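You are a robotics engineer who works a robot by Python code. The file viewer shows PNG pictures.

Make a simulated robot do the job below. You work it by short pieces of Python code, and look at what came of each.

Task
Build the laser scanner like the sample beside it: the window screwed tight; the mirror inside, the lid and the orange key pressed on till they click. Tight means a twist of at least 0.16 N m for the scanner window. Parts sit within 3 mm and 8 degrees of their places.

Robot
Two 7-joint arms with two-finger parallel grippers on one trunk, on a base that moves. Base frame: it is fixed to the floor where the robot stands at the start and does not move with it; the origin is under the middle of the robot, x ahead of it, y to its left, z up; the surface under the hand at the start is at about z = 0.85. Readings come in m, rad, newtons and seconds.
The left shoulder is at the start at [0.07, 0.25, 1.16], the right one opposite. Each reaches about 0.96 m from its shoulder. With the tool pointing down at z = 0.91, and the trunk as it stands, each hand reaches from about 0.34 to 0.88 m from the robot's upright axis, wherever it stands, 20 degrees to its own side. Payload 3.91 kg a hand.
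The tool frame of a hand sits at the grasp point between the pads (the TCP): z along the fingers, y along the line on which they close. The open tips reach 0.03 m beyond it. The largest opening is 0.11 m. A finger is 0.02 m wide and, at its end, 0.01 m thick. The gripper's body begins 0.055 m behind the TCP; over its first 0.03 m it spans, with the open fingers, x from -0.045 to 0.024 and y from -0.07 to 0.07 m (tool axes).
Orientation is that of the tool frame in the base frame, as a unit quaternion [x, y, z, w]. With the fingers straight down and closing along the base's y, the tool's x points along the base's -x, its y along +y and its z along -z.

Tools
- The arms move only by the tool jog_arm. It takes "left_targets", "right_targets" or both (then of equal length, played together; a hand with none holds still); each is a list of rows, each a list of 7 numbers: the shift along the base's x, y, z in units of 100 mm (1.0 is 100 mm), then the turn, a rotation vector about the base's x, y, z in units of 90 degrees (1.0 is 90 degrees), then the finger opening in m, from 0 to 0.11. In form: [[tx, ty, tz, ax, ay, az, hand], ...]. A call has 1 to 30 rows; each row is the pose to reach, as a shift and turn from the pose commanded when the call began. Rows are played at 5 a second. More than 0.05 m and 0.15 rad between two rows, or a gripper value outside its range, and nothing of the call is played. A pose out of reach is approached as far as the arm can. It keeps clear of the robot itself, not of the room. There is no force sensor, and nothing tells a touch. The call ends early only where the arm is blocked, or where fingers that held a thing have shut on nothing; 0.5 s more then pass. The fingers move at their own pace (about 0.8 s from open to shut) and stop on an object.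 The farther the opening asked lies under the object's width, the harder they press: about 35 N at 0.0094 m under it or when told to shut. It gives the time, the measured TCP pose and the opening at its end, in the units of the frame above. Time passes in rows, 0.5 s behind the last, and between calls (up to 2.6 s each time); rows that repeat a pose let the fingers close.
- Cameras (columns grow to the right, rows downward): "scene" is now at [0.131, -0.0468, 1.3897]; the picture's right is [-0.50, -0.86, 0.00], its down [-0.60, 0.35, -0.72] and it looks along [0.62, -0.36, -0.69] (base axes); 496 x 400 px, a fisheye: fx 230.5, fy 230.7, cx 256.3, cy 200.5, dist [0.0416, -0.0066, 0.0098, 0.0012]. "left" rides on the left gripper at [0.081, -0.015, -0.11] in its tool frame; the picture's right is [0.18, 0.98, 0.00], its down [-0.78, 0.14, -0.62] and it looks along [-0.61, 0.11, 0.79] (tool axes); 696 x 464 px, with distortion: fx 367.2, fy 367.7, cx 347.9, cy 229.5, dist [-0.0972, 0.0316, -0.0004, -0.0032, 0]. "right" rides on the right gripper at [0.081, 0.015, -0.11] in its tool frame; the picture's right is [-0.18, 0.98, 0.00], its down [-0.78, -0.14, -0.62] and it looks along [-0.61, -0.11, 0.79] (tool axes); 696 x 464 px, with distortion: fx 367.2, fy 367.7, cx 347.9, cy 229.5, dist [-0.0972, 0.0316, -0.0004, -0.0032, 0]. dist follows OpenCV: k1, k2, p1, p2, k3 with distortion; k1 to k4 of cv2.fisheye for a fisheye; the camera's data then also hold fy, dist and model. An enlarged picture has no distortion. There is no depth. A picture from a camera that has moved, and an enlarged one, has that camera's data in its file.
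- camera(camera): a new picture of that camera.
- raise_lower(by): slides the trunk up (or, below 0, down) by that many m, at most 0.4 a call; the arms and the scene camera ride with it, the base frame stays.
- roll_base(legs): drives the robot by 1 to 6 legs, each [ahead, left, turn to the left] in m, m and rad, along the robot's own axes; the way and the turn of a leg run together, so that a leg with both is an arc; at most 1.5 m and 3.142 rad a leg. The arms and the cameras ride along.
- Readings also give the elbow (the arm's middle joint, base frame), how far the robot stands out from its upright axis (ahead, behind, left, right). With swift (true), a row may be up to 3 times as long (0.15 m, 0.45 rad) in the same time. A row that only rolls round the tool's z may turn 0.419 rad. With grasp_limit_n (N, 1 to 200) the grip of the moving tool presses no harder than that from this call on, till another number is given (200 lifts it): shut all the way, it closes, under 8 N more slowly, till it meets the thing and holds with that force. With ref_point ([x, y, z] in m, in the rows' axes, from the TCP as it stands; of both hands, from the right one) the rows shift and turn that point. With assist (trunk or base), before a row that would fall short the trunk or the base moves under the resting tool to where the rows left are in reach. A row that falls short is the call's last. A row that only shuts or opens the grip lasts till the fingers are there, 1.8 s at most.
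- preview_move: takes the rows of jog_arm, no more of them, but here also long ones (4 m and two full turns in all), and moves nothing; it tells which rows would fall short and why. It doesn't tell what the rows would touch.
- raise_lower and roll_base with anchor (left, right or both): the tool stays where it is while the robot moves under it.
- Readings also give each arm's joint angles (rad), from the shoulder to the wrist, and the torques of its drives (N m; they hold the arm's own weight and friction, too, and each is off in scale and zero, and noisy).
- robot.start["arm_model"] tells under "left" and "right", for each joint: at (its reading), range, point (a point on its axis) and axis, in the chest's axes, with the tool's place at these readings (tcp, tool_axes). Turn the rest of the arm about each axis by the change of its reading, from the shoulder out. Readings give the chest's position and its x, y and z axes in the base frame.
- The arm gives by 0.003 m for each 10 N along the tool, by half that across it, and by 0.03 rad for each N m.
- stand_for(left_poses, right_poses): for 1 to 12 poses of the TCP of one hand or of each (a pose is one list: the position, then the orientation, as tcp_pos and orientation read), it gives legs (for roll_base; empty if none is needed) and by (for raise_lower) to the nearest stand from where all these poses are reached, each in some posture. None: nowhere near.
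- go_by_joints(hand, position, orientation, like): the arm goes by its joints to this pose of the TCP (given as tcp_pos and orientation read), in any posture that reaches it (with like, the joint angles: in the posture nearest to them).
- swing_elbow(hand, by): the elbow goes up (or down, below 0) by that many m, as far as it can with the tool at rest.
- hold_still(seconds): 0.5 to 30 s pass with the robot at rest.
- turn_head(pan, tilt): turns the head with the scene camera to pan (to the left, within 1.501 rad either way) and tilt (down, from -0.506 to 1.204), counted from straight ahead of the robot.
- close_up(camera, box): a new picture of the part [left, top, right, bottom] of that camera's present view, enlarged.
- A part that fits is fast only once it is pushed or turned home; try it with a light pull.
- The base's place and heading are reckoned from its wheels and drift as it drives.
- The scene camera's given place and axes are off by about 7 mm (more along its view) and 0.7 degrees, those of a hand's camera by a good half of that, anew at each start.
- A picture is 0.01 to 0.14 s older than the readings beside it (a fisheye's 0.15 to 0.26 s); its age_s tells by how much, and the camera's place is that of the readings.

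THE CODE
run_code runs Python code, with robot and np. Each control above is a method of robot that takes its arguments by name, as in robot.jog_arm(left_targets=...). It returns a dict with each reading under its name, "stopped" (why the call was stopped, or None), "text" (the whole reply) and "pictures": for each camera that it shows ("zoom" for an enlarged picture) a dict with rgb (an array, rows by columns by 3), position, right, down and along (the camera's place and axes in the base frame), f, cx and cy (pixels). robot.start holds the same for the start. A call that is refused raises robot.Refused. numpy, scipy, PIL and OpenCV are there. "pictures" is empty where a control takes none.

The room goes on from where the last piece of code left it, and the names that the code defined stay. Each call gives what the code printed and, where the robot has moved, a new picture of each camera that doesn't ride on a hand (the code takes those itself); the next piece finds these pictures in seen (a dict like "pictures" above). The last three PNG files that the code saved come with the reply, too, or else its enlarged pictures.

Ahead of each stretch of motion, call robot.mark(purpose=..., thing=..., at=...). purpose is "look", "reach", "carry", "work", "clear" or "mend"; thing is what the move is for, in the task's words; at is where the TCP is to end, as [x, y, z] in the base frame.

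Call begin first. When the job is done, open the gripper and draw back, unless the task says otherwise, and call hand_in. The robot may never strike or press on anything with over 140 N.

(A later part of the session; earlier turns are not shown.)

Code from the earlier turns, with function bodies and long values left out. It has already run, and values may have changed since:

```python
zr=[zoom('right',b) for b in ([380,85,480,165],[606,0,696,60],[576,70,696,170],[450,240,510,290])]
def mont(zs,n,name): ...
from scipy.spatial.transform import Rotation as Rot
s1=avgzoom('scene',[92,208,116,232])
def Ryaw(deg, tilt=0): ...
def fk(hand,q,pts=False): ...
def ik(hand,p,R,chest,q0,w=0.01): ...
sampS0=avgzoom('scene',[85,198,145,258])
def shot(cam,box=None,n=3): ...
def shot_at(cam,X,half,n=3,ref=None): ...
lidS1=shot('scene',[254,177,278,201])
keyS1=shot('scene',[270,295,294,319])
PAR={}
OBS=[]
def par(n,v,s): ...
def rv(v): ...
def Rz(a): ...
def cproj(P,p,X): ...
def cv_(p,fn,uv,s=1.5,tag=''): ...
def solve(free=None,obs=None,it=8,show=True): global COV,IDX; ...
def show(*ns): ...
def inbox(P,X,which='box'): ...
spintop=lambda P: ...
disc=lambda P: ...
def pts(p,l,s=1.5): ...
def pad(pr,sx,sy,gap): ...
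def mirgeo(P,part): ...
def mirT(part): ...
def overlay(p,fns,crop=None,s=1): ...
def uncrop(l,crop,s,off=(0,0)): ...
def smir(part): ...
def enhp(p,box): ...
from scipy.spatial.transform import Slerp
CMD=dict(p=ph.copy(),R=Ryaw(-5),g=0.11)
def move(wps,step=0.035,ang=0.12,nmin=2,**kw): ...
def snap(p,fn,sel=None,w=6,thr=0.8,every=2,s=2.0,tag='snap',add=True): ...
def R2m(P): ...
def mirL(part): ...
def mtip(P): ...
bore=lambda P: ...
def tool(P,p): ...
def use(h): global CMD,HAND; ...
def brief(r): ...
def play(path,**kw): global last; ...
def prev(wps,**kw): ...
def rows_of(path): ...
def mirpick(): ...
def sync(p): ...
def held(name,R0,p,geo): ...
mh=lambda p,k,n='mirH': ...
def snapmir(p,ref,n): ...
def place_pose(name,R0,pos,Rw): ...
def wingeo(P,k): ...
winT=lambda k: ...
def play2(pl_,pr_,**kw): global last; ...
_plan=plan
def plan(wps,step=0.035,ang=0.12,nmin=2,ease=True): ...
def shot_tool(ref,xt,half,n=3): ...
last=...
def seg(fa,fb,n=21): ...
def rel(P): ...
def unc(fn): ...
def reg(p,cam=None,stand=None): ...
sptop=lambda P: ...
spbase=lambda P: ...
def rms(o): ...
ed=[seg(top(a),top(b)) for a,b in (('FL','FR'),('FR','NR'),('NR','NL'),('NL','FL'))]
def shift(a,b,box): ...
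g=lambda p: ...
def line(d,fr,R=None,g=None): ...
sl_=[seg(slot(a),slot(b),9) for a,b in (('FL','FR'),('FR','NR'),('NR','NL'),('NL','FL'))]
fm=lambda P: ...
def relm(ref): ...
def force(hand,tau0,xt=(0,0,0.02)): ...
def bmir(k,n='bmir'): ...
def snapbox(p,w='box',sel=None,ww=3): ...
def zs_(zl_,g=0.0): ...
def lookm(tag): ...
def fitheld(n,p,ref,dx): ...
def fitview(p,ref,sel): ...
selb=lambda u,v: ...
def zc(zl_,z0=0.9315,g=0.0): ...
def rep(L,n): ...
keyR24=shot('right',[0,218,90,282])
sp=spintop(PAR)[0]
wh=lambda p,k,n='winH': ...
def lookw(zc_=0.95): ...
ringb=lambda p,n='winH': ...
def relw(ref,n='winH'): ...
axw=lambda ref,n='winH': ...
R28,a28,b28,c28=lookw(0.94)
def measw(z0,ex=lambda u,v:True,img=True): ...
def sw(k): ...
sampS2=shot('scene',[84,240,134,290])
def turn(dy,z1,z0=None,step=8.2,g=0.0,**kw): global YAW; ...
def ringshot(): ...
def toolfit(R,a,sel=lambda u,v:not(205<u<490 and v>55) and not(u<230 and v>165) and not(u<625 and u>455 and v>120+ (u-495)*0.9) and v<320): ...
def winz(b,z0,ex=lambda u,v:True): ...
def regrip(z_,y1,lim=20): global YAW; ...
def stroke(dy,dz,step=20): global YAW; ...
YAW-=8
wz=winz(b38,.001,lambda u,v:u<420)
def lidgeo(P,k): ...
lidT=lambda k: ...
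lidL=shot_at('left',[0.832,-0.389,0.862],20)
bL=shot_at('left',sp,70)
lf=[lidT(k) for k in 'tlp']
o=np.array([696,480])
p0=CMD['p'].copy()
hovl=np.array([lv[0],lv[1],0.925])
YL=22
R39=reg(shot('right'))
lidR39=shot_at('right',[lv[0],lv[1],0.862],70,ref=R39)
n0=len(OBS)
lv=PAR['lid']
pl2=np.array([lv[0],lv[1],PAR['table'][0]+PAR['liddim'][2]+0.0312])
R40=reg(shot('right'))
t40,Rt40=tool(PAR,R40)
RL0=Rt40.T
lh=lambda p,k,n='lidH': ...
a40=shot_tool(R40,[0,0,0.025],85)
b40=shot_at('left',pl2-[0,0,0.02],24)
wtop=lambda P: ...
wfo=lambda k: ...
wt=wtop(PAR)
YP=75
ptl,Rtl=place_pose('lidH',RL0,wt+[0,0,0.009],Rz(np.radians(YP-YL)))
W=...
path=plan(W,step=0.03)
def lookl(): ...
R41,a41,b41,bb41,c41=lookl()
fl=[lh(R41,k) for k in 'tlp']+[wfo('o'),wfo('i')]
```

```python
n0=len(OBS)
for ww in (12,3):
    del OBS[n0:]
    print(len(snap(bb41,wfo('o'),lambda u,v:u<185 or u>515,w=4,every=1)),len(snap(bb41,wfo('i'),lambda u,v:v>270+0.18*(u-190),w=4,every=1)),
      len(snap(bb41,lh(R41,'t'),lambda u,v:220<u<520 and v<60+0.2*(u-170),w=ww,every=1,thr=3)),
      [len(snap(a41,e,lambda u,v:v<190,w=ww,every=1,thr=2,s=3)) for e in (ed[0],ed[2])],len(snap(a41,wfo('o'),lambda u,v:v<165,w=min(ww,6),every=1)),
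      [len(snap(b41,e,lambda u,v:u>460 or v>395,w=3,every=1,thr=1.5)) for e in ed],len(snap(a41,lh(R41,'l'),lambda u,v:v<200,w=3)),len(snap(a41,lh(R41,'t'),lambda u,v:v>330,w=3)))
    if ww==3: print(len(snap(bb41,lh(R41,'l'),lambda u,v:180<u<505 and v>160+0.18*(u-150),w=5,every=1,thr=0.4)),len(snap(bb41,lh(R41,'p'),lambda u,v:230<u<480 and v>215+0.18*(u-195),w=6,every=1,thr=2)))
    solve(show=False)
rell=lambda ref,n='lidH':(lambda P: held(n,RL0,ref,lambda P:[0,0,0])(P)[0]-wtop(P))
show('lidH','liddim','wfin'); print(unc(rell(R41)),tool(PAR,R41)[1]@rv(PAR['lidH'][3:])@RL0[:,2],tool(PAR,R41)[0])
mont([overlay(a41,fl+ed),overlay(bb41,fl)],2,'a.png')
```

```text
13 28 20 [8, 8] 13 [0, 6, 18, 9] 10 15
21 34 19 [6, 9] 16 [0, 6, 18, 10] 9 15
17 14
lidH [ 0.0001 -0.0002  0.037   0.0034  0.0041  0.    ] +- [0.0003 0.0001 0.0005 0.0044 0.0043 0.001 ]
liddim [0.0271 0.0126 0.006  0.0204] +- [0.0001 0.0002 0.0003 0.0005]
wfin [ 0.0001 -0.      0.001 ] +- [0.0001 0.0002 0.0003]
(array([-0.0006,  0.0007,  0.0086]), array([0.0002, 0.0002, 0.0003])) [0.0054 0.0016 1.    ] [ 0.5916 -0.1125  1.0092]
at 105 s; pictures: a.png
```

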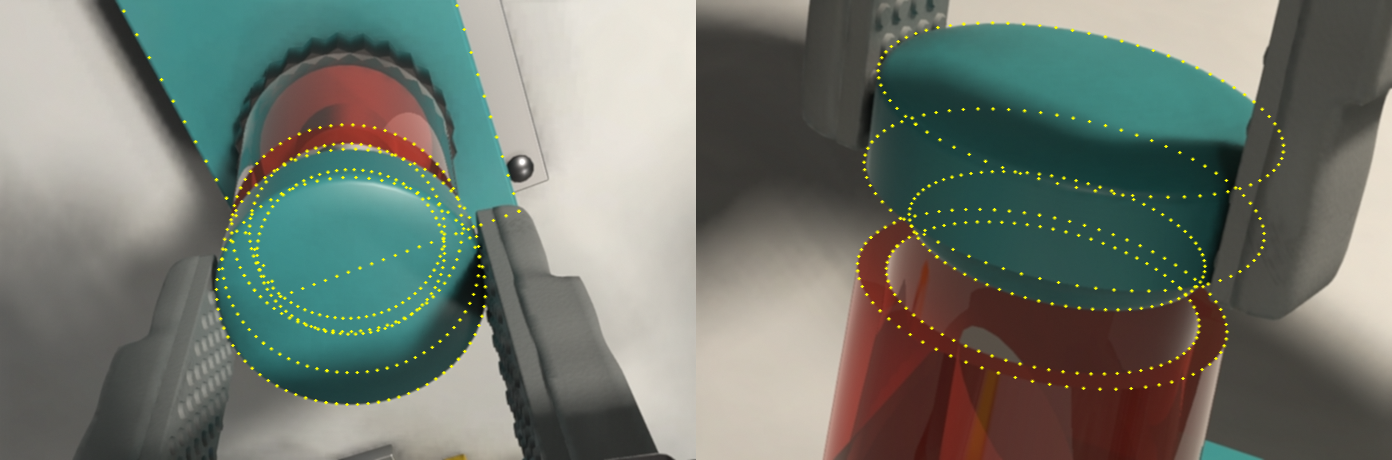

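```python
sync(R41); r_=rell(R41)(PAR); zl0=CMD['p'][2]-r_[2]-PAR['liddim'][2]; xy=CMD['p'][:2]-r_[:2]; Rc=Rot.from_rotvec([0.0,-0.004,0])*CMD['R']; print(zl0)
tauR=np.array([21.2,1.8,7.9,2.2,-0.1,-0.05,0.15])
robot.mark(purpose='work',thing='lid',at=[float(xy[0]),float(xy[1]),float(zl0)])
play(zs_(zl0+np.array([0.011,0.007,0.003,0.0,-0.001])),grasp_limit_n=200); print(force('right',tauR))
def lidz(bb,z0,img=True,a=None):
    b=dict(bb); b.pop('sm',None); b.update({k:bb41[k] for k in ('position','right','down','along')}); reg(b)
    sh=shift(bb41,b,[110,395,560,460])-[b['cx']-bb41['cx'],b['cy']-bb41['cy']]
    par('lz',[0,0,z0],[.0004,.0001,.005]); f=lambda k:(lambda P: lidgeo(P,k)+wtop(P)-[0,0,P['liddim'][2]]+P['lz']); n0=len(OBS)
    b['cx']+=LSH[0]; b['cy']+=LSH[1]
    for ww in (14,3):
        del OBS[n0:]; ct=cproj(PAR,b,f('t')(PAR)).mean(0); cl=cproj(PAR,b,f('l')(PAR)).mean(0)
        k=len(snap(b,f('t'),lambda u,v:215<u<500 and v<ct[1]+0.2*(u-ct[0]),w=ww,every=1,thr=2,s=1)),len(snap(b,f('l'),lambda u,v:190<u<490 and v>cl[1]+0.2*(u-cl[0]),w=ww,every=1,thr=1.5,s=1)); solve(free=['lz'],obs=OBS[n0:],show=False)
    e=[round(rms(o),2) for o in OBS[n0:]]; del OBS[n0:]; print('lid gap',k,PAR['lz']*1000,e,LSH)
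    if img: mont([a,overlay(b,[f('t'),f('l')])],2,'a.png')
def chk(z0=0.0005):
    global LSH
    R,a,b,bb,cc=lookl(); LSH=(shift(b41,b,[485,335,550,395])-[b['cx']-b41['cx'],b['cy']-b41['cy']])*bb['f']/b['f']
    lidz(bb,z0,a=a); print('lid in hand',shift(a41,a,[260,340,440,430])); return R,a,b,bb,cc
o42=chk()
```

```text
sync [-0.0002  0.0007 -0.0002]
0.9946934903983762
stopped None | t 105.9 | tcp [0.5928, -0.1121, 0.994] cmd [ 0.5921 -0.1132  0.9937] | rot err [ 0.0066 -0.0008 -0.004 ] | gap 0.0523
  q [1.443, 0.654, -1.353, 2.253, 1.574, -1.744, 0.276] tau [18.57, 0.81, 5.59, 1.85, -0.07, 0.01, 0.23] elbow [0.5726, -0.4762, 1.125] chest [0.1819, 0.0003, 1.1602]
(array([-0.1089,  0.4366, -7.4043]), array([-2.63, -0.99, -2.31, -0.35,  0.03,  0.06,  0.08]))
lid gap (19, 19) [ 0.1038 -0.0454  1.3317] [np.float64(0.75), np.float64(0.45)] [-1.7504 -0.9008]
lid in hand [-0.0717 -0.0383]
at 106 s; pictures: scene, a.png
```

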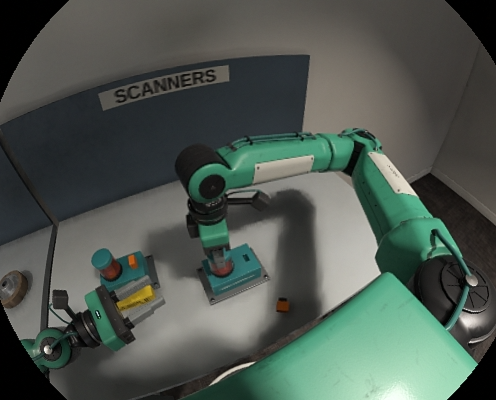

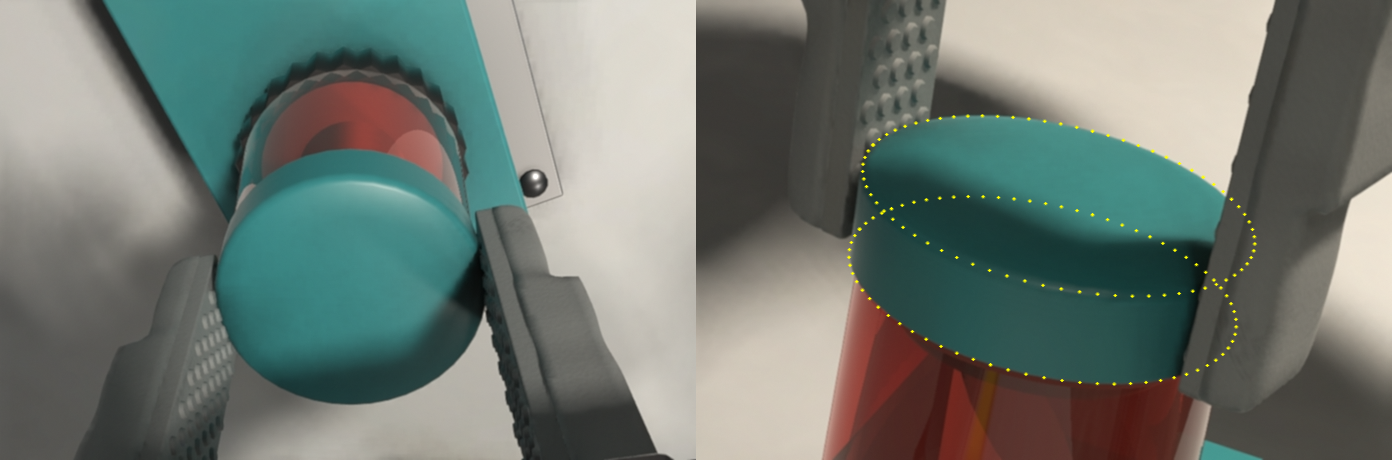

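```python
play(zs_(zl0+np.array([-0.003,-0.005,-0.0055]))); print(force('right',tauR))
o43=chk()
```

```text
stopped None | t 106.6 | tcp [0.5928, -0.112, 0.9938] cmd [ 0.5921 -0.1132  0.9892] | rot err [ 0.0054  0.0007 -0.0041] | gap 0.0523
  q [1.442, 0.654, -1.353, 2.25, 1.573, -1.742, 0.272] tau [15.67, 1.33, 3.14, 1.51, -0.08, 0.22, 0.08] elbow [0.5749, -0.4789, 1.1211] chest [0.1804, 0.001, 1.1598]
(array([  0.0756,   1.326 , -15.7472]), array([-5.53, -0.47, -4.76, -0.69,  0.02,  0.27, -0.07]))
lid gap (19, 18) [ 0.2789 -0.0264  1.0821] [np.float64(0.65), np.float64(0.35)] [-2.7736 -1.1182]
lid in hand [-0.0392 -0.321 ]
at 107 s; pictures: scene, a.png
```

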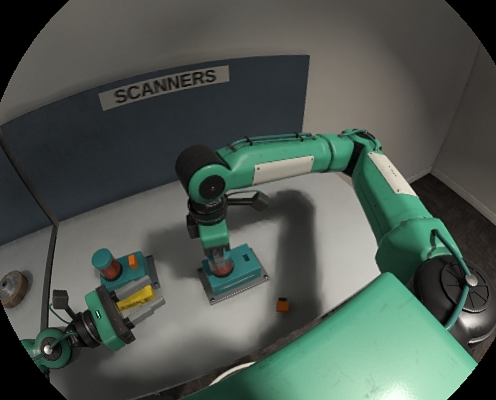

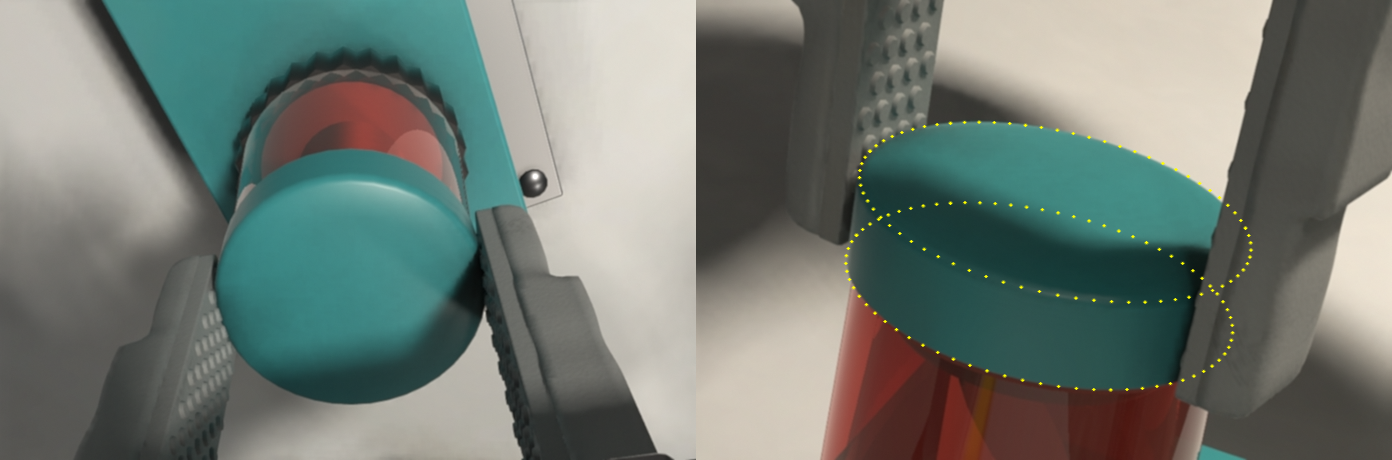

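```python
play(zs_(zl0+np.array([-0.008,-0.0092]))); print(force('right',tauR))
o44=chk()
par('slid2',0.0565,0.003)
sl2=lambda k:(lambda P: inbox(P,lidgeo(P,k)+[0,P['spin'][0],P['slid2'][0]-P['liddim'][2]],'samp'))
reg(sampS2); snapbox(sampS2,'samp',lambda u,v:(u>350 and u<440 and v<200) or (u<190 and 330<v<400) or (u>240 and v>290 and v>520-u*0.5),4)
for p in (sampS0,s1,sampS2):
    ct=cproj(PAR,p,sl2('t')(PAR)).mean(0); cl=cproj(PAR,p,sl2('l')(PAR)).mean(0); dn=(cl-ct)/np.linalg.norm(cl-ct)
    print(len(snap(p,sl2('t'),lambda u,v:(np.array([u,v])-ct)@dn<-8,w=5,s=1)),len(snap(p,sl2('l'),lambda u,v:(np.array([u,v])-cl)@dn>8,w=5,s=1)))
solve(); show('slid2'); print('mine',PAR['windim'][1]+PAR['wfin'][2])
```

```text
stopped None | t 107.2 | tcp [0.5935, -0.1121, 0.9924] cmd [ 0.5921 -0.1132  0.9855] | rot err [ 0.0054  0.0007 -0.0041] | gap 0.0523
  q [1.438, 0.656, -1.353, 2.251, 1.569, -1.742, 0.272] tau [12.64, 1.92, 0.28, 2.3, -0.09, -0.05, 0.13] elbow [0.5745, -0.4807, 1.1209] chest [0.1801, 0.0015, 1.1598]
(array([  0.1068,   0.0449, -24.4258]), array([-8.56,  0.12, -7.62,  0.1 ,  0.01,  0.  , -0.02]))
lid gap (19, 18) [ 0.124  -0.0293  0.1439] [np.float64(0.63), np.float64(0.32)] [-2.411  -1.9326]
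lid in hand [ 0.0078 -0.4107]
16 16
16 16
16 16
slid2 [0.0572] +- [0.0002]
mine 0.05657337937011115
at 107 s; pictures: scene, a.png
```

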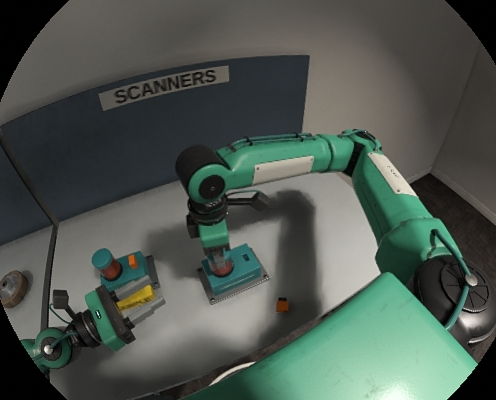

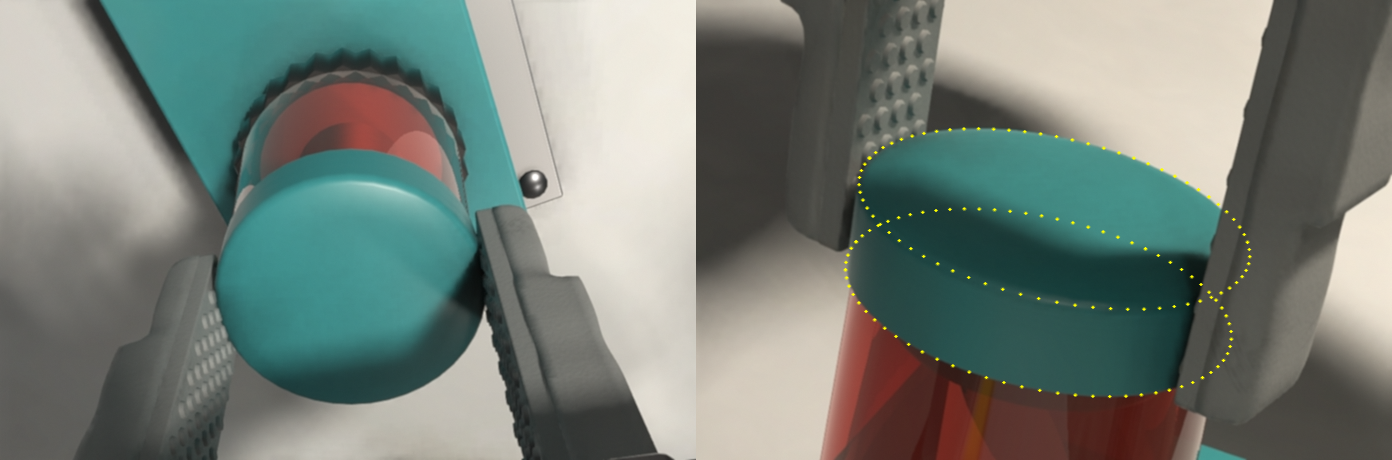

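```python
play(zs_(zl0+np.array([-0.005,-0.001,-0.0003]))); print(force('right',tauR))
o45=chk()
play(zs_(zl0+np.array([-0.0003,0.0015,0.0035,0.0045])),grasp_limit_n=3); print(force('right',tauR))
o46=chk()
```

```text
stopped None | t 107.9 | tcp [0.5935, -0.112, 0.9925] cmd [ 0.5921 -0.1132  0.9944] | rot err [ 0.0054  0.0007 -0.0041] | gap 0.0523
  q [1.44, 0.654, -1.351, 2.251, 1.573, -1.744, 0.276] tau [21.1, 0.54, 7.54, 1.88, -0.03, -0.02, 0.15] elbow [0.5732, -0.4781, 1.1204] chest [0.1815, -0.0, 1.1588]
(array([-0.3617,  0.3293, -0.5484]), array([-0.1 , -1.26, -0.36, -0.32,  0.07,  0.03,  0.  ]))
lid gap (19, 18) [-0.0533  0.1082  0.3679] [np.float64(0.85), np.float64(0.77)] [ 0.1465 -0.6904]
lid in hand [-0.1503 -0.2767]
stopped None | t 109.0 | tcp [0.5935, -0.1139, 0.9951] cmd [ 0.5921 -0.1132  0.9992] | rot err [ 0.0042  0.0023 -0.0069] | gap 0.0529
  q [1.445, 0.654, -1.347, 2.255, 1.581, -1.747, 0.279] tau [23.17, 0.59, 9.11, 2.1, 0.2, -0.12, 0.04] elbow [0.5744, -0.4799, 1.1231] chest [0.1836, 0.0005, 1.1593]
(array([-1.4843, -0.1946,  5.4977]), array([ 1.97, -1.21,  1.21, -0.1 ,  0.3 , -0.07, -0.11]))
lid gap (20, 19) [-0.1496  0.0938  0.3351] [np.float64(0.79), np.float64(0.66)] [0.6208 0.3558]
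lid in hand [ 0.0872 -5.9708]
at 109 s; pictures: scene, a.png
```

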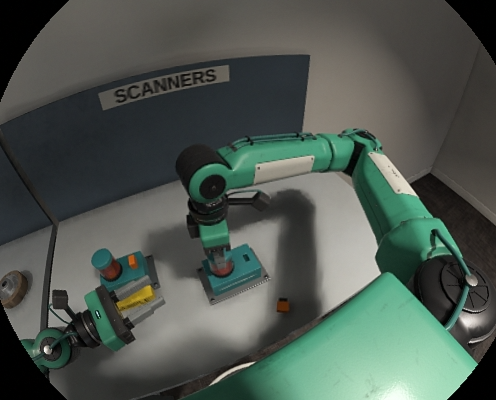

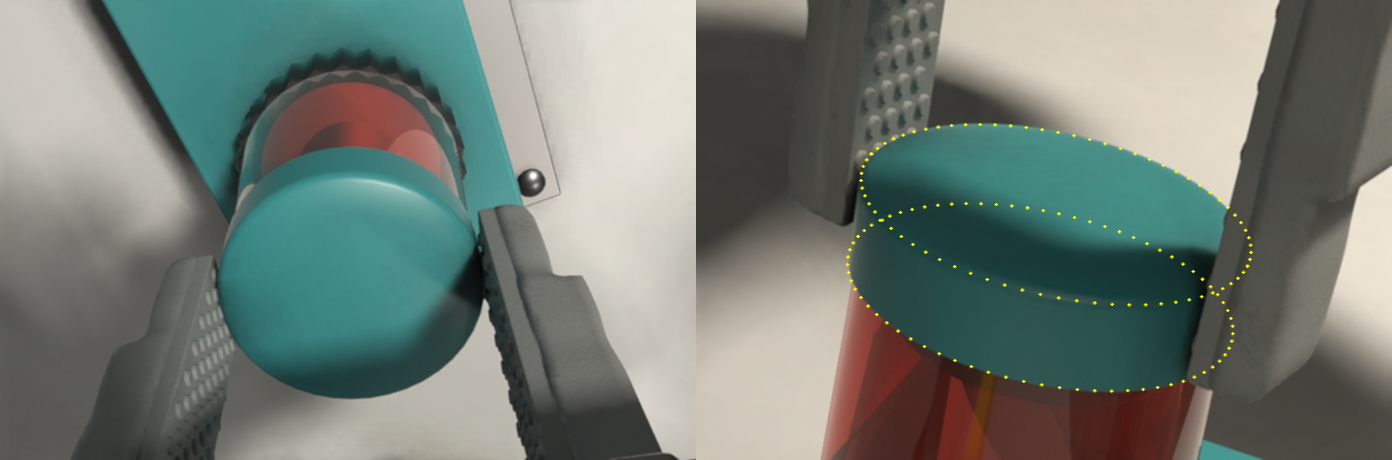

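```python
par('key',[0.455,-0.2,np.radians(-35),0,0],[.01,.01,.2,.01,.01]); par('keydim',[0.0145,0.0085,0.028,0.0105,0.005,0.012],.003)
def Rkey(P):
    a=P['key']; return Rz(a[2])@rv([a[3],a[4],0])@np.array([[0,0,-1.],[1,0,0],[0,-1,0]])
print(np.linalg.det(Rkey(PAR)))
def kp(P,part,sx,sy,e):
    a,b,H,c_,d_,L=P['keydim']
    return np.array([sx*a,sy*b,e*H]) if part=='B' else np.array([sx*c_,sy*d_,-e*L])
kT=lambda *s:(lambda P: Rkey(P)@kp(P,*s)+[P['key'][0],P['key'][1],P['table'][0]+P['keydim'][1]+0.0004])
def kedges(mk):
    E={}
    for part in 'BP':
        for sx in (1,-1):
            for sy in (1,-1): E[(part,'z',sx,sy)]=seg(mk(part,sx,sy,0),mk(part,sx,sy,1),9)
        for e in (0,1):
            for s in (1,-1):
                E[(part,'x',s,e)]=seg(mk(part,1,s,e),mk(part,-1,s,e),11); E[(part,'y',s,e)]=seg(mk(part,s,1,e),mk(part,s,-1,e),7)
    return E
o=np.array([0,460])
# key +x = left of the plug's heading, key -y = up
pts(keyR24,[(kT('P',1,-1,1),np.array([161,611])-o),(kT('P',-1,-1,1),np.array([356,676])-o),(kT('P',-1,1,1),np.array([411,621])-o),(kT('P',1,1,1),np.array([222,559])-o),(kT('P',-1,-1,0),np.array([355,728])-o),(kT('P',1,-1,0),np.array([162,666])-o),
  (kT('B',1,-1,0),np.array([109,670])-o),(kT('B',-1,-1,0),np.array([372,759])-o),(kT('B',-1,1,0),np.array([452,677])-o),(kT('B',1,-1,1),np.array([110,795])-o),(kT('B',-1,-1,1),np.array([365,874])-o),(kT('B',-1,1,1),np.array([444,790])-o)],3)
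o=np.array([496,496])
pts(keyS1,[(kT('P',1,-1,1),np.array([716,663])-o),(kT('P',-1,-1,1),np.array([787,669])-o),(kT('B',1,-1,0),np.array([701,697])-o),(kT('B',-1,-1,0),np.array([802,705])-o),(kT('B',1,1,1),np.array([697,803])-o),(kT('B',-1,1,1),np.array([799,812])-o),(kT('B',-1,-1,1),np.array([804,793])-o)],1.5)
pts(zr[1],[(kT('P',1,-1,1),(1005-696,222)),(kT('P',-1,-1,1),(929-696,166)),(kT('P',-1,1,1),(888-696,159)),(kT('B',1,-1,0),(1090-696,169)),(kT('B',1,-1,1),(1223-696,16))],2)
solve(it=12); show('key','keydim','table'); print(np.degrees(PAR['key'][2]))
kc=kT('B',0,0,0.3)(PAR); keyL=reg(shot_at('left',kc,22)); keyS=reg(shot_at('scene',kc,12))
KE=list(kedges(kT).values())
mont([overlay(keyR24,KE),overlay(keyL,KE),overlay(keyS,KE,[150,140,350,340],2.4),overlay(zr[1],KE)],2,'a.png')
```

```text
1.0
key [ 0.4593 -0.2038 -0.6157 -0.0044 -0.0038] +- [0.0006 0.0006 0.005  0.0065 0.0067]
keydim [0.0135 0.0072 0.0228 0.0098 0.0047 0.0104] +- [0.0001 0.0001 0.0002 0.0001 0.0001 0.0002]
table [0.8493] +- [0.0007]
-35.27482900422374
at 109 s; pictures: a.png
```

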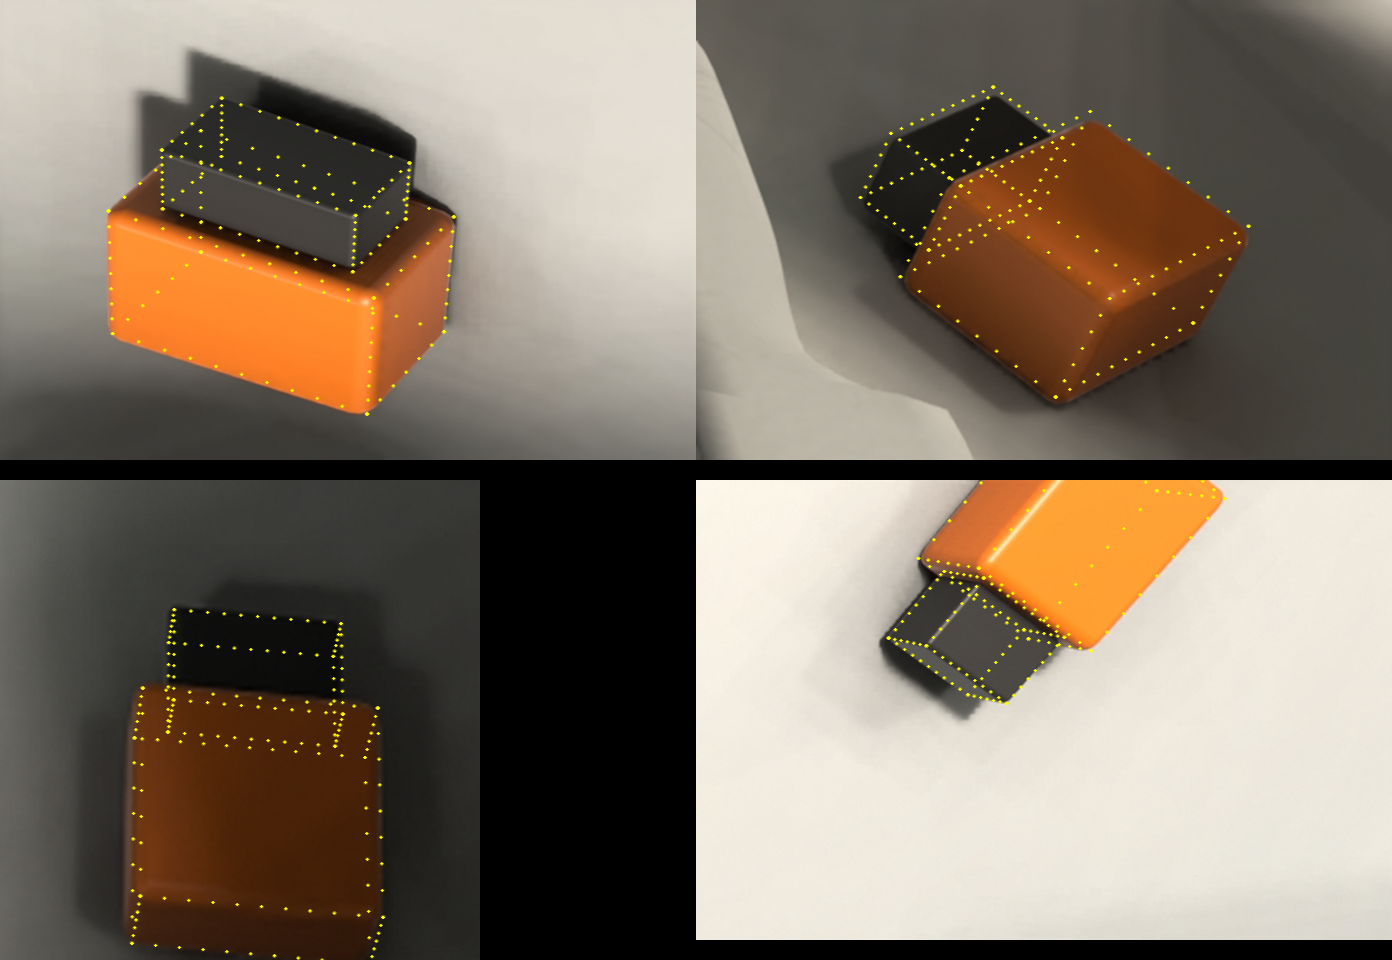

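```python
def keypick(t):
    az=PAR['key'][2]; R=Ryaw(np.degrees(az),t); hv=-np.array([np.cos(az),np.sin(az),0]); tr=np.radians(t)
    tip=np.r_[PAR['key'][:2],PAR['table'][0]+0.002+0.01*np.sin(tr)]+hv*(0.003+0.01*np.cos(tr))
    return tip-0.03*R.as_matrix()[:,2],R
slotc=lambda P: inbox(P,[0,P['slot'][0],0])[0]
def keyplace(t,dz):
    p,R=keypick(t); Rm=R.as_matrix(); Rk=Rkey(PAR); ok=kT('B',0,0,0)(PAR)
    Rw=Rz(PAR['box'][3]); Rt=Rw@Rk.T@Rm
    return slotc(PAR)+[0,0,dz]+Rw@Rk.T@(p-ok),Rot.from_matrix(Rt)
print(keyplace(30,0)[0],keyplace(30,0)[1].as_matrix())
ch0=np.array(last['chest position']); qs=np.array(last['right_joint angles'])
for back in (0,0.08,0.14):
  for t in (15,25,35):
    ch=ch0-[back,0,0]; q=qs.copy(); pk,Rk_=keypick(t); pq,Rq=keyplace(t,0); sv=dict(CMD); CMD['p']=CMD['p']+[-back,0,0.03]
    out=[]
    for W in ([(pk-0.05*Rk_.as_matrix()[:,2],Rk_,0),(pk,Rk_,0)],[(pk+[0,0,0.08],Rk_,0),(pq+[0,-0.01,0.07],Rq,0),(pq,Rq,0)]):
        em=0
        for p,R,g_ in _plan(W,0.045,0.3,2,False):
            q,e,ea=ik('right',p,R,ch,q); em=max(em,e)
        CMD['p'],CMD['R']=p,R; out.append((q.round(2).tolist(),round(em,4),(fk('right',q,True)[2][3]+ch).round(2).tolist()))
    CMD.update(sv); print(back,t,*out[0],'|',*out[1])
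```

```text
[ 0.5868 -0.2028  0.9336] [[ 0.0297  0.9982  0.052 ]
 [ 0.4958 -0.0599  0.8664]
 [ 0.8679 -0.     -0.4967]]
0 15 [1.27, 0.66, -1.74, 2.49, 1.2, -1.83, 2.51] 0.059 [0.56, -0.48, 1.06] | [-0.05, 0.41, 0.18, 2.16, 1.76, -1.57, 2.15] 0.0578 [0.25, -0.41, 0.79]
0 25 [1.6, 0.31, -2.15, 2.49, 1.23, -1.7, 2.91] 0.0647 [0.64, -0.35, 1.16] | [-0.01, 0.59, 0.07, 2.21, 1.71, -1.49, 2.24] 0.0635 [0.27, -0.47, 0.83]
0 35 [1.44, 0.26, -2.11, 2.49, 1.12, -1.99, 2.98] 0.0673 [0.64, -0.33, 1.1] | [0.09, 0.88, -0.14, 2.26, 1.7, -1.3, 2.34] 0.0666 [0.29, -0.55, 0.91]
0.08 15 [1.15, 0.82, -1.51, 2.49, 1.04, -1.83, 2.25] 0.0224 [0.43, -0.53, 1.04] | [0.5, 1.11, -0.77, 1.95, 2.39, -0.86, 1.74] 0.0194 [0.27, -0.6, 1.0]
0.08 25 [1.47, 0.65, -1.91, 2.49, 1.01, -1.78, 2.52] 0.0334 [0.5, -0.48, 1.12] | [0.84, 1.2, -1.12, 2.0, 2.32, -0.79, 1.86] 0.0288 [0.3, -0.61, 1.06]
0.08 35 [1.8, 0.28, -2.33, 2.49, 1.06, -1.6, 2.92] 0.0412 [0.55, -0.35, 1.24] | [1.35, 1.21, -1.65, 2.04, 2.25, -0.72, 1.99] 0.0344 [0.32, -0.62, 1.13]
0.14 15 [1.2, 0.84, -1.5, 2.4, 1.03, -1.75, 2.13] 0.0 [0.37, -0.53, 1.06] | [0.7, 1.03, -0.91, 1.77, 2.42, -0.92, 1.72] 0.0 [0.26, -0.58, 1.0]
0.14 25 [1.23, 0.77, -1.61, 2.44, 0.86, -1.86, 2.24] 0.0055 [0.39, -0.51, 1.06] | [0.8, 1.05, -0.97, 1.81, 2.23, -0.93, 1.92] 0.0 [0.27, -0.59, 1.02]
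0.14 35 [1.46, 0.65, -1.94, 2.47, 0.8, -1.86, 2.47] 0.0157 [0.44, -0.48, 1.12] | [1.19, 1.1, -1.4, 1.86, 2.21, -0.85, 2.01] 0.0074 [0.3, -0.59, 1.09]
at 109 s; pictures: none, as the robot has not moved
```

```python
robot.mark(purpose='clear',thing='lid',at=[float(xy[0]),float(xy[1]),1.035])
play(zs_([CMD['p'][2]],0.072)+zs_([1.012,1.028,1.035],0.072),grasp_limit_n=200)
pk,Rk_=keypick(20); print(pk)
robot.mark(purpose='reach',thing='orange key',at=pk.tolist())
b0=np.array(last['robot x, y, heading'])
last=robot.roll_base(legs=[[-0.18,0,0]]); print(last['text'])
```

```text
stopped None | t 110.5 | tcp [0.5926, -0.113, 1.033] cmd [ 0.5921 -0.1132  1.035 ] | rot err [0.0042 0.0023 0.0031] | gap 0.0723
  q [1.562, 0.654, -1.363, 2.238, 1.689, -1.735, 0.272] tau [20.8, 0.97, 8.0, 0.76, -0.04, -0.15, 0.11] elbow [0.5751, -0.4799, 1.1623] chest [0.1803, -0.0001, 1.1612]
[ 0.4408 -0.1907  0.883 ]
t: 112.4
left_tcp_pos: [0.368, 0.0618, 1.0001]
left_orientation: [0.588, -0.456, 0.527, 0.41]
left_finger_gap: 0.0447
left_joint angles: [1.215, 1.121, -1.733, 2.487, -0.97, -0.112, -1.07]
left_joint torques: [12.95, 4.34, 6.67, 2.92, 0.01, -0.46, -0.02]
left_elbow: [0.2497, 0.6026, 1.0888]
right_tcp_pos: [0.4126, -0.1118, 1.0328]
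right_orientation: [-0.612, 0.791, -0.001, 0.0]
right_finger_gap: 0.0723
right_joint angles: [1.562, 0.654, -1.361, 2.239, 1.689, -1.735, 0.274]
right_joint torques: [20.76, 1.1, 7.48, 0.34, -0.22, -0.08, 0.14]
right_elbow: [0.3968, -0.4792, 1.1585]
trunk travel left (down, up): [-0.596, 0.344]
robot x, y, heading: [0.0037, -0.0009, -0.002]
stands out: [0.474, 0.29, 0.672, 0.552]
chest position: [0.0024, 0.0013, 1.161]
chest axes: [[1.0, -0.0006, -0.0023], [0.0006, 1.0, -0.0005], [0.0023, 0.0005, 1.0]]
head pan, tilt: [-0.527, 0.761]
at 112 s; pictures: scene
```

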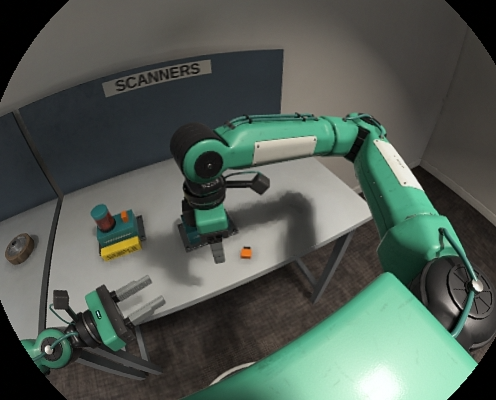

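```python
par('stand3',np.zeros(3),[.005,.005,.006])
_shot=shot
def shot(cam,box=None,n=3):
    p=_shot(cam,box,n); p['stand']=3; return p
CMD['p']=np.array([0.4126,-0.1122,1.034])
hk=pk-0.04*Rk_.as_matrix()[:,2]; pq,Rq=keyplace(20,0)
W=[([0.43,-0.165,0.985],Ryaw(5,10),0.058),(hk,Rk_,0.05)]
path=plan(W,step=0.03,ang=0.13); path.insert(-1,(0.2*path[-2][0]+0.8*path[-1][0],Slerp([0,1],Rot.concatenate([path[-2][1],path[-1][1]]))(0.85),0.05))
print(len(path),robot.preview_move(right_targets=rows_of(path[1::2]+[(pk,Rk_,0.05),(pk+[0,0,0.07],Rk_,0.05),(pq+[0,-0.01,0.07],Rq,0.05),(pq-[0,0,0.01],Rq,0.05)]))['text'])
```

```text
18 every row is in reach
at 112 s; pictures: scene
```

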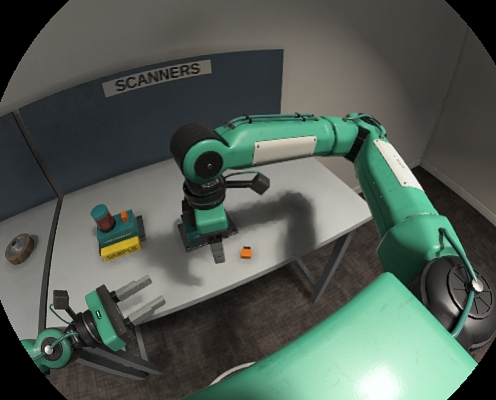

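```python
play(path)
R50=reg(shot('right')); kc=kT('B',0,0,0.3)(PAR); keyR50=shot_at('right',kc,55,ref=R50)
L50=reg(shot('left')); bL50=shot_at('left',slotc(PAR)+[0,0.02,0.005],55,ref=L50); S50=shot('scene'); bS50=shot_at('scene',slotc(PAR)+[0,0.02,0],28,ref=S50)
mont([overlay(keyR50,KE),overlay(bL50,ed+sl_),overlay(bS50,ed+sl_),L50],2,'a.png')
```

```text
stopped None | t 116.3 | tcp [0.4308, -0.1816, 0.9194] cmd [ 0.4296 -0.1828  0.9205] | rot err [-0.003  -0.0041  0.0049] | gap 0.0512
  q [1.342, 0.775, -1.541, 2.37, 1.07, -1.801, 2.162] tau [18.82, 2.19, 6.68, 3.09, -0.43, -0.33, 0.12] elbow [0.3574, -0.5124, 1.0925] chest [0.0001, 0.001, 1.1603]
at 116 s; pictures: scene, a.png
```

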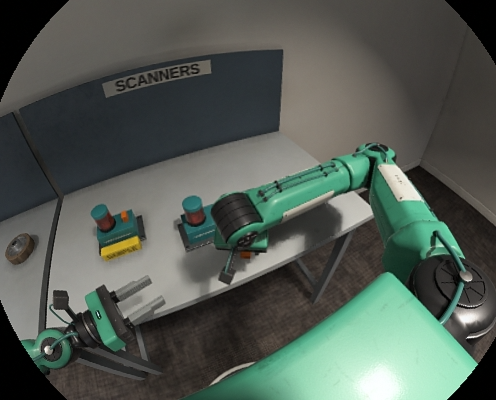

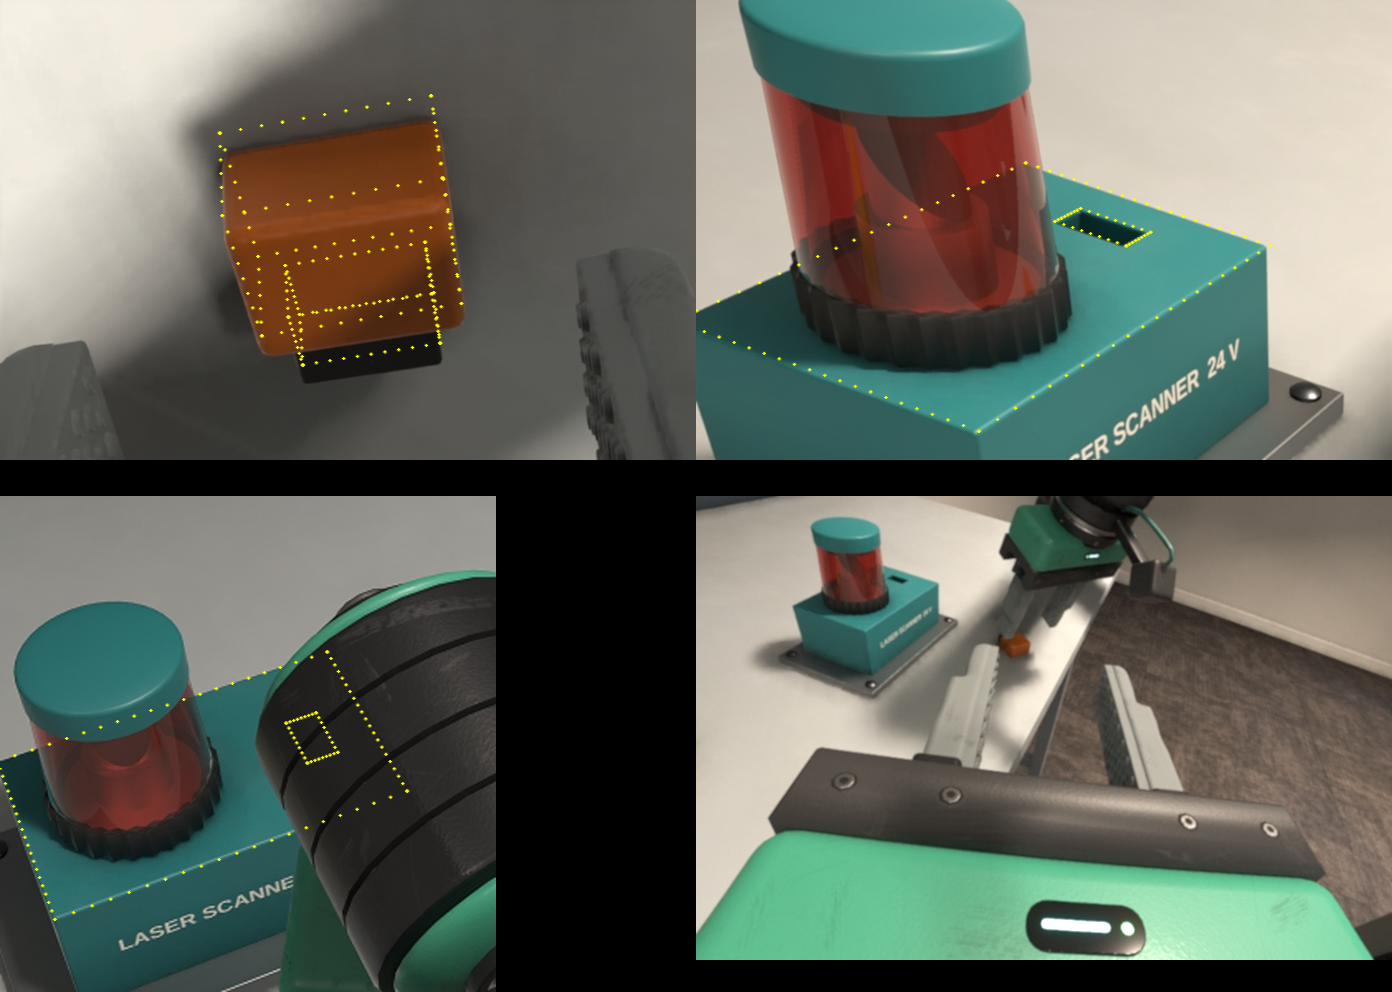

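```python
keyL50=reg(shot_at('left',kc+[-0.005,0,0.015],36,ref=L50))
KD=kedges(kT)
def silh(p,E,names,ww,thr=1.5,sel=None,s=2.0):
    out=[]
    for n in names:
        f=E[n]; out.append(len(snap(p,(lambda P,f=f:f(P)[1:]),sel,w=ww,every=1,thr=thr,s=s)))
    return out
n0=len(OBS)
pts(keyR50,[(kT('B',-1,1,1),(224,154)),(kT('B',1,1,1),(438,120)),(kT('B',-1,-1,0),(264,357)),(kT('B',1,-1,0),(465,324)),(kT('P',-1,-1,1),(304,384)),(kT('P',1,-1,1),(442,362))],2)
solve(show=False); del OBS[n0:]
print(silh(keyR50,KD,[('B','x',1,1),('B','y',1,1),('B','y',-1,1),('B','z',1,-1),('B','z',-1,-1),('B','x',-1,0),('P','x',-1,1)],5,1.0),silh(keyR50,KD,[('P','z',1,-1),('P','z',-1,-1)],4,1.0,lambda u,v:v>362-0.16*(u-264)+3))
print([len(snap(bL50,e,lambda u,v:u>355 or u<88 or v>330,w=4,every=1,thr=1.5,s=1.5)) for e in ed+sl_],[len(snap(bS50,e,lambda u,v:(u<25 or v>340 or 200<u<275),w=4,every=1,thr=1.5,s=1.5)) for e in ed[:1]+ed[2:]]))
solve(); show('stand3','key','keydim','table','slot'); print(np.degrees(PAR['key'][2]),tool(PAR,R50)[0],(Rot.from_matrix(tool(PAR,R50)[1])*CMD['R'].inv()).as_rotvec())
mont([overlay(keyR50,KE),overlay(keyL50,KE+[pad(R50,a,b,0.0512) for a in(1,-1) for b in (1,-1)])],2,'a.png')
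```

```text
Traceback (most recent call last):
  File "code92", line 13
    print([len(snap(bL50,e,lambda u,v:u>355 or u<88 or v>330,w=4,every=1,thr=1.5,s=1.5)) for e in ed+sl_],[len(snap(bS50,e,lambda u,v:(u<25 or v>340 or 200<u<275),w=4,every=1,thr=1.5,s=1.5)) for e in ed[:1]+ed[2:]]))
                                                                                                                                                                                                                       ^
SyntaxError: unmatched ')'
at 116 s; pictures: none, as the robot has not moved
```

```python
keyL50=reg(shot_at('left',kc+[-0.005,0,0.015],36,ref=L50))
KD=kedges(kT)
def silh(p,E,names,ww,thr=1.5,sel=None,s=2.0):
    out=[]
    for n in names:
        f=E[n]; out.append(len(snap(p,(lambda P,f=f:f(P)[1:]),sel,w=ww,every=1,thr=thr,s=s)))
    return out
n0=len(OBS)
pts(keyR50,[(kT('B',-1,1,1),(224,154)),(kT('B',1,1,1),(438,120)),(kT('B',-1,-1,0),(264,357)),(kT('B',1,-1,0),(465,324)),(kT('P',-1,-1,1),(304,384)),(kT('P',1,-1,1),(442,362))],2)
solve(show=False); del OBS[n0:]
print(silh(keyR50,KD,[('B','x',1,1),('B','y',1,1),('B','y',-1,1),('B','z',1,-1),('B','z',-1,-1),('B','x',-1,0),('P','x',-1,1)],5,1.0),silh(keyR50,KD,[('P','z',1,-1),('P','z',-1,-1)],4,1.0,lambda u,v:v>362-0.16*(u-264)+3))
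print([len(snap(bL50,e,lambda u,v:u>355 or u<88 or v>330,w=4,every=1,thr=1.5,s=1.5)) for e in ed+sl_],[len(snap(bS50,e,lambda u,v:(u<25 or v>340 or 200<u<275),w=4,every=1,thr=1.5,s=1.5)) for e in ed[:1]+ed[2:]])
solve(); show('stand3','key','keydim','table','slot'); print(np.degrees(PAR['key'][2]),tool(PAR,R50)[0],(Rot.from_matrix(tool(PAR,R50)[1])*CMD['R'].inv()).as_rotvec())
mont([overlay(keyR50,KE),overlay(keyL50,KE+[pad(R50,a,b,0.0512) for a in(1,-1) for b in (1,-1)])],2,'a.png')
```

```text
[9, 5, 5, 7, 7, 9, 9] [4, 4]
[0, 0, 12, 3, 1, 0, 6, 1] [5, 0, 1]
stand3 [-0.0012 -0.0021  0.0051] +- [0.0016 0.0022 0.0033]
key [ 0.4594 -0.2037 -0.6179 -0.0045 -0.0013] +- [0.0006 0.0006 0.0039 0.0053 0.0061]
keydim [0.0137 0.0072 0.0227 0.0098 0.0046 0.0102] +- [0.0001 0.0001 0.0002 0.0001 0.0001 0.0002]
table [0.8495] +- [0.0006]
slot [-0.0415  0.0111  0.0057] +- [0.0001 0.0001 0.0001]
-35.40239341393111 [ 0.4301 -0.1834  0.9187] [-0.0053 -0.0051  0.0098]
at 116 s; pictures: a.png
```

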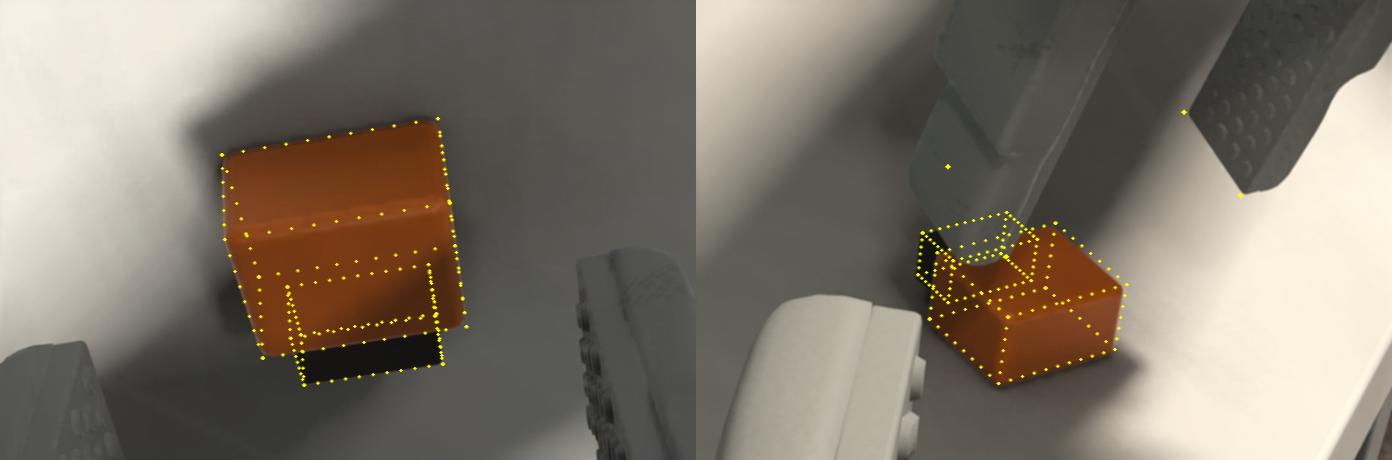

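```python
pts(keyL50,[(pad(R50,1,-1,.0512),(1243-696,195)),(pad(R50,-1,-1,.0512),(1186-696,112))],2)
silh(keyL50,KD,[('B','x',1,1),('B','y',-1,1),('B','z',-1,-1),('B','z',1,1)],4,1.0)
solve(show=False); sync(R50); CMD['R']=Rot.from_matrix(tool(PAR,R50)[1])
pk,Rk_=keypick(20); print(pk)
play(line(pk-CMD['p'],[0.3,0.72,0.95,1],R=Rk_,g=0.042))
play([(CMD['p'],CMD['R'],0.0)],grasp_limit_n=22)
R51=reg(shot('right')); PAR[R51['key']][:]=PAR[R50['key']]; Rm=Rk_.as_matrix(); RK0=Rm.T@Rkey(PAR)
par('keyH',np.r_[Rm.T@(kT('B',0,0,0)(PAR)-pk),0,0,0],[.001,.0003,.001,.008,.015,.008]); print(PAR['keyH'])
kH=lambda ref,n='keyH':(lambda *s: held(n,RK0,ref,lambda P:kp(P,*s)))
a51=shot_tool(R51,[-0.005,0,0.03],70); L51=reg(shot('left')); PAR[L51['key']][:]=PAR[L50['key']]; b51=shot_at('left',kc+[-0.005,0,0.01],30,ref=L51)
KH=list(kedges(kH(R51)).values())
mont([overlay(a51,KH),overlay(b51,KH)],2,'a.png')
```

```text
sync [-0.0004  0.     -0.0013]
[ 0.4409 -0.1906  0.8828]
stopped None | t 117.4 | tcp [0.4426, -0.1902, 0.8837] cmd [ 0.4409 -0.1906  0.8828] | rot err [-0.      0.007  -0.0018] | gap 0.042
  q [1.283, 0.798, -1.578, 2.316, 0.986, -1.738, 2.121] tau [18.91, 3.2, 7.37, 3.69, -0.49, -0.24, 0.09] elbow [0.349, -0.5223, 1.0783] chest [-0.0, 0.0009, 1.1603]
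stopped None | t 118.7 | tcp [0.4422, -0.1899, 0.884] cmd [ 0.4409 -0.1906  0.8828] | rot err [-0.0006 -0.0011 -0.001 ] | gap 0.027
  q [1.295, 0.798, -1.593, 2.32, 0.983, -1.73, 2.129] tau [18.97, 2.79, 7.04, 4.46, -0.57, -0.33, 0.17] elbow [0.3503, -0.5217, 1.0821] chest [0.0001, 0.0011, 1.1606]
[-0.0124  0.      0.0321  0.      0.      0.    ]
at 119 s; pictures: scene, a.png
```

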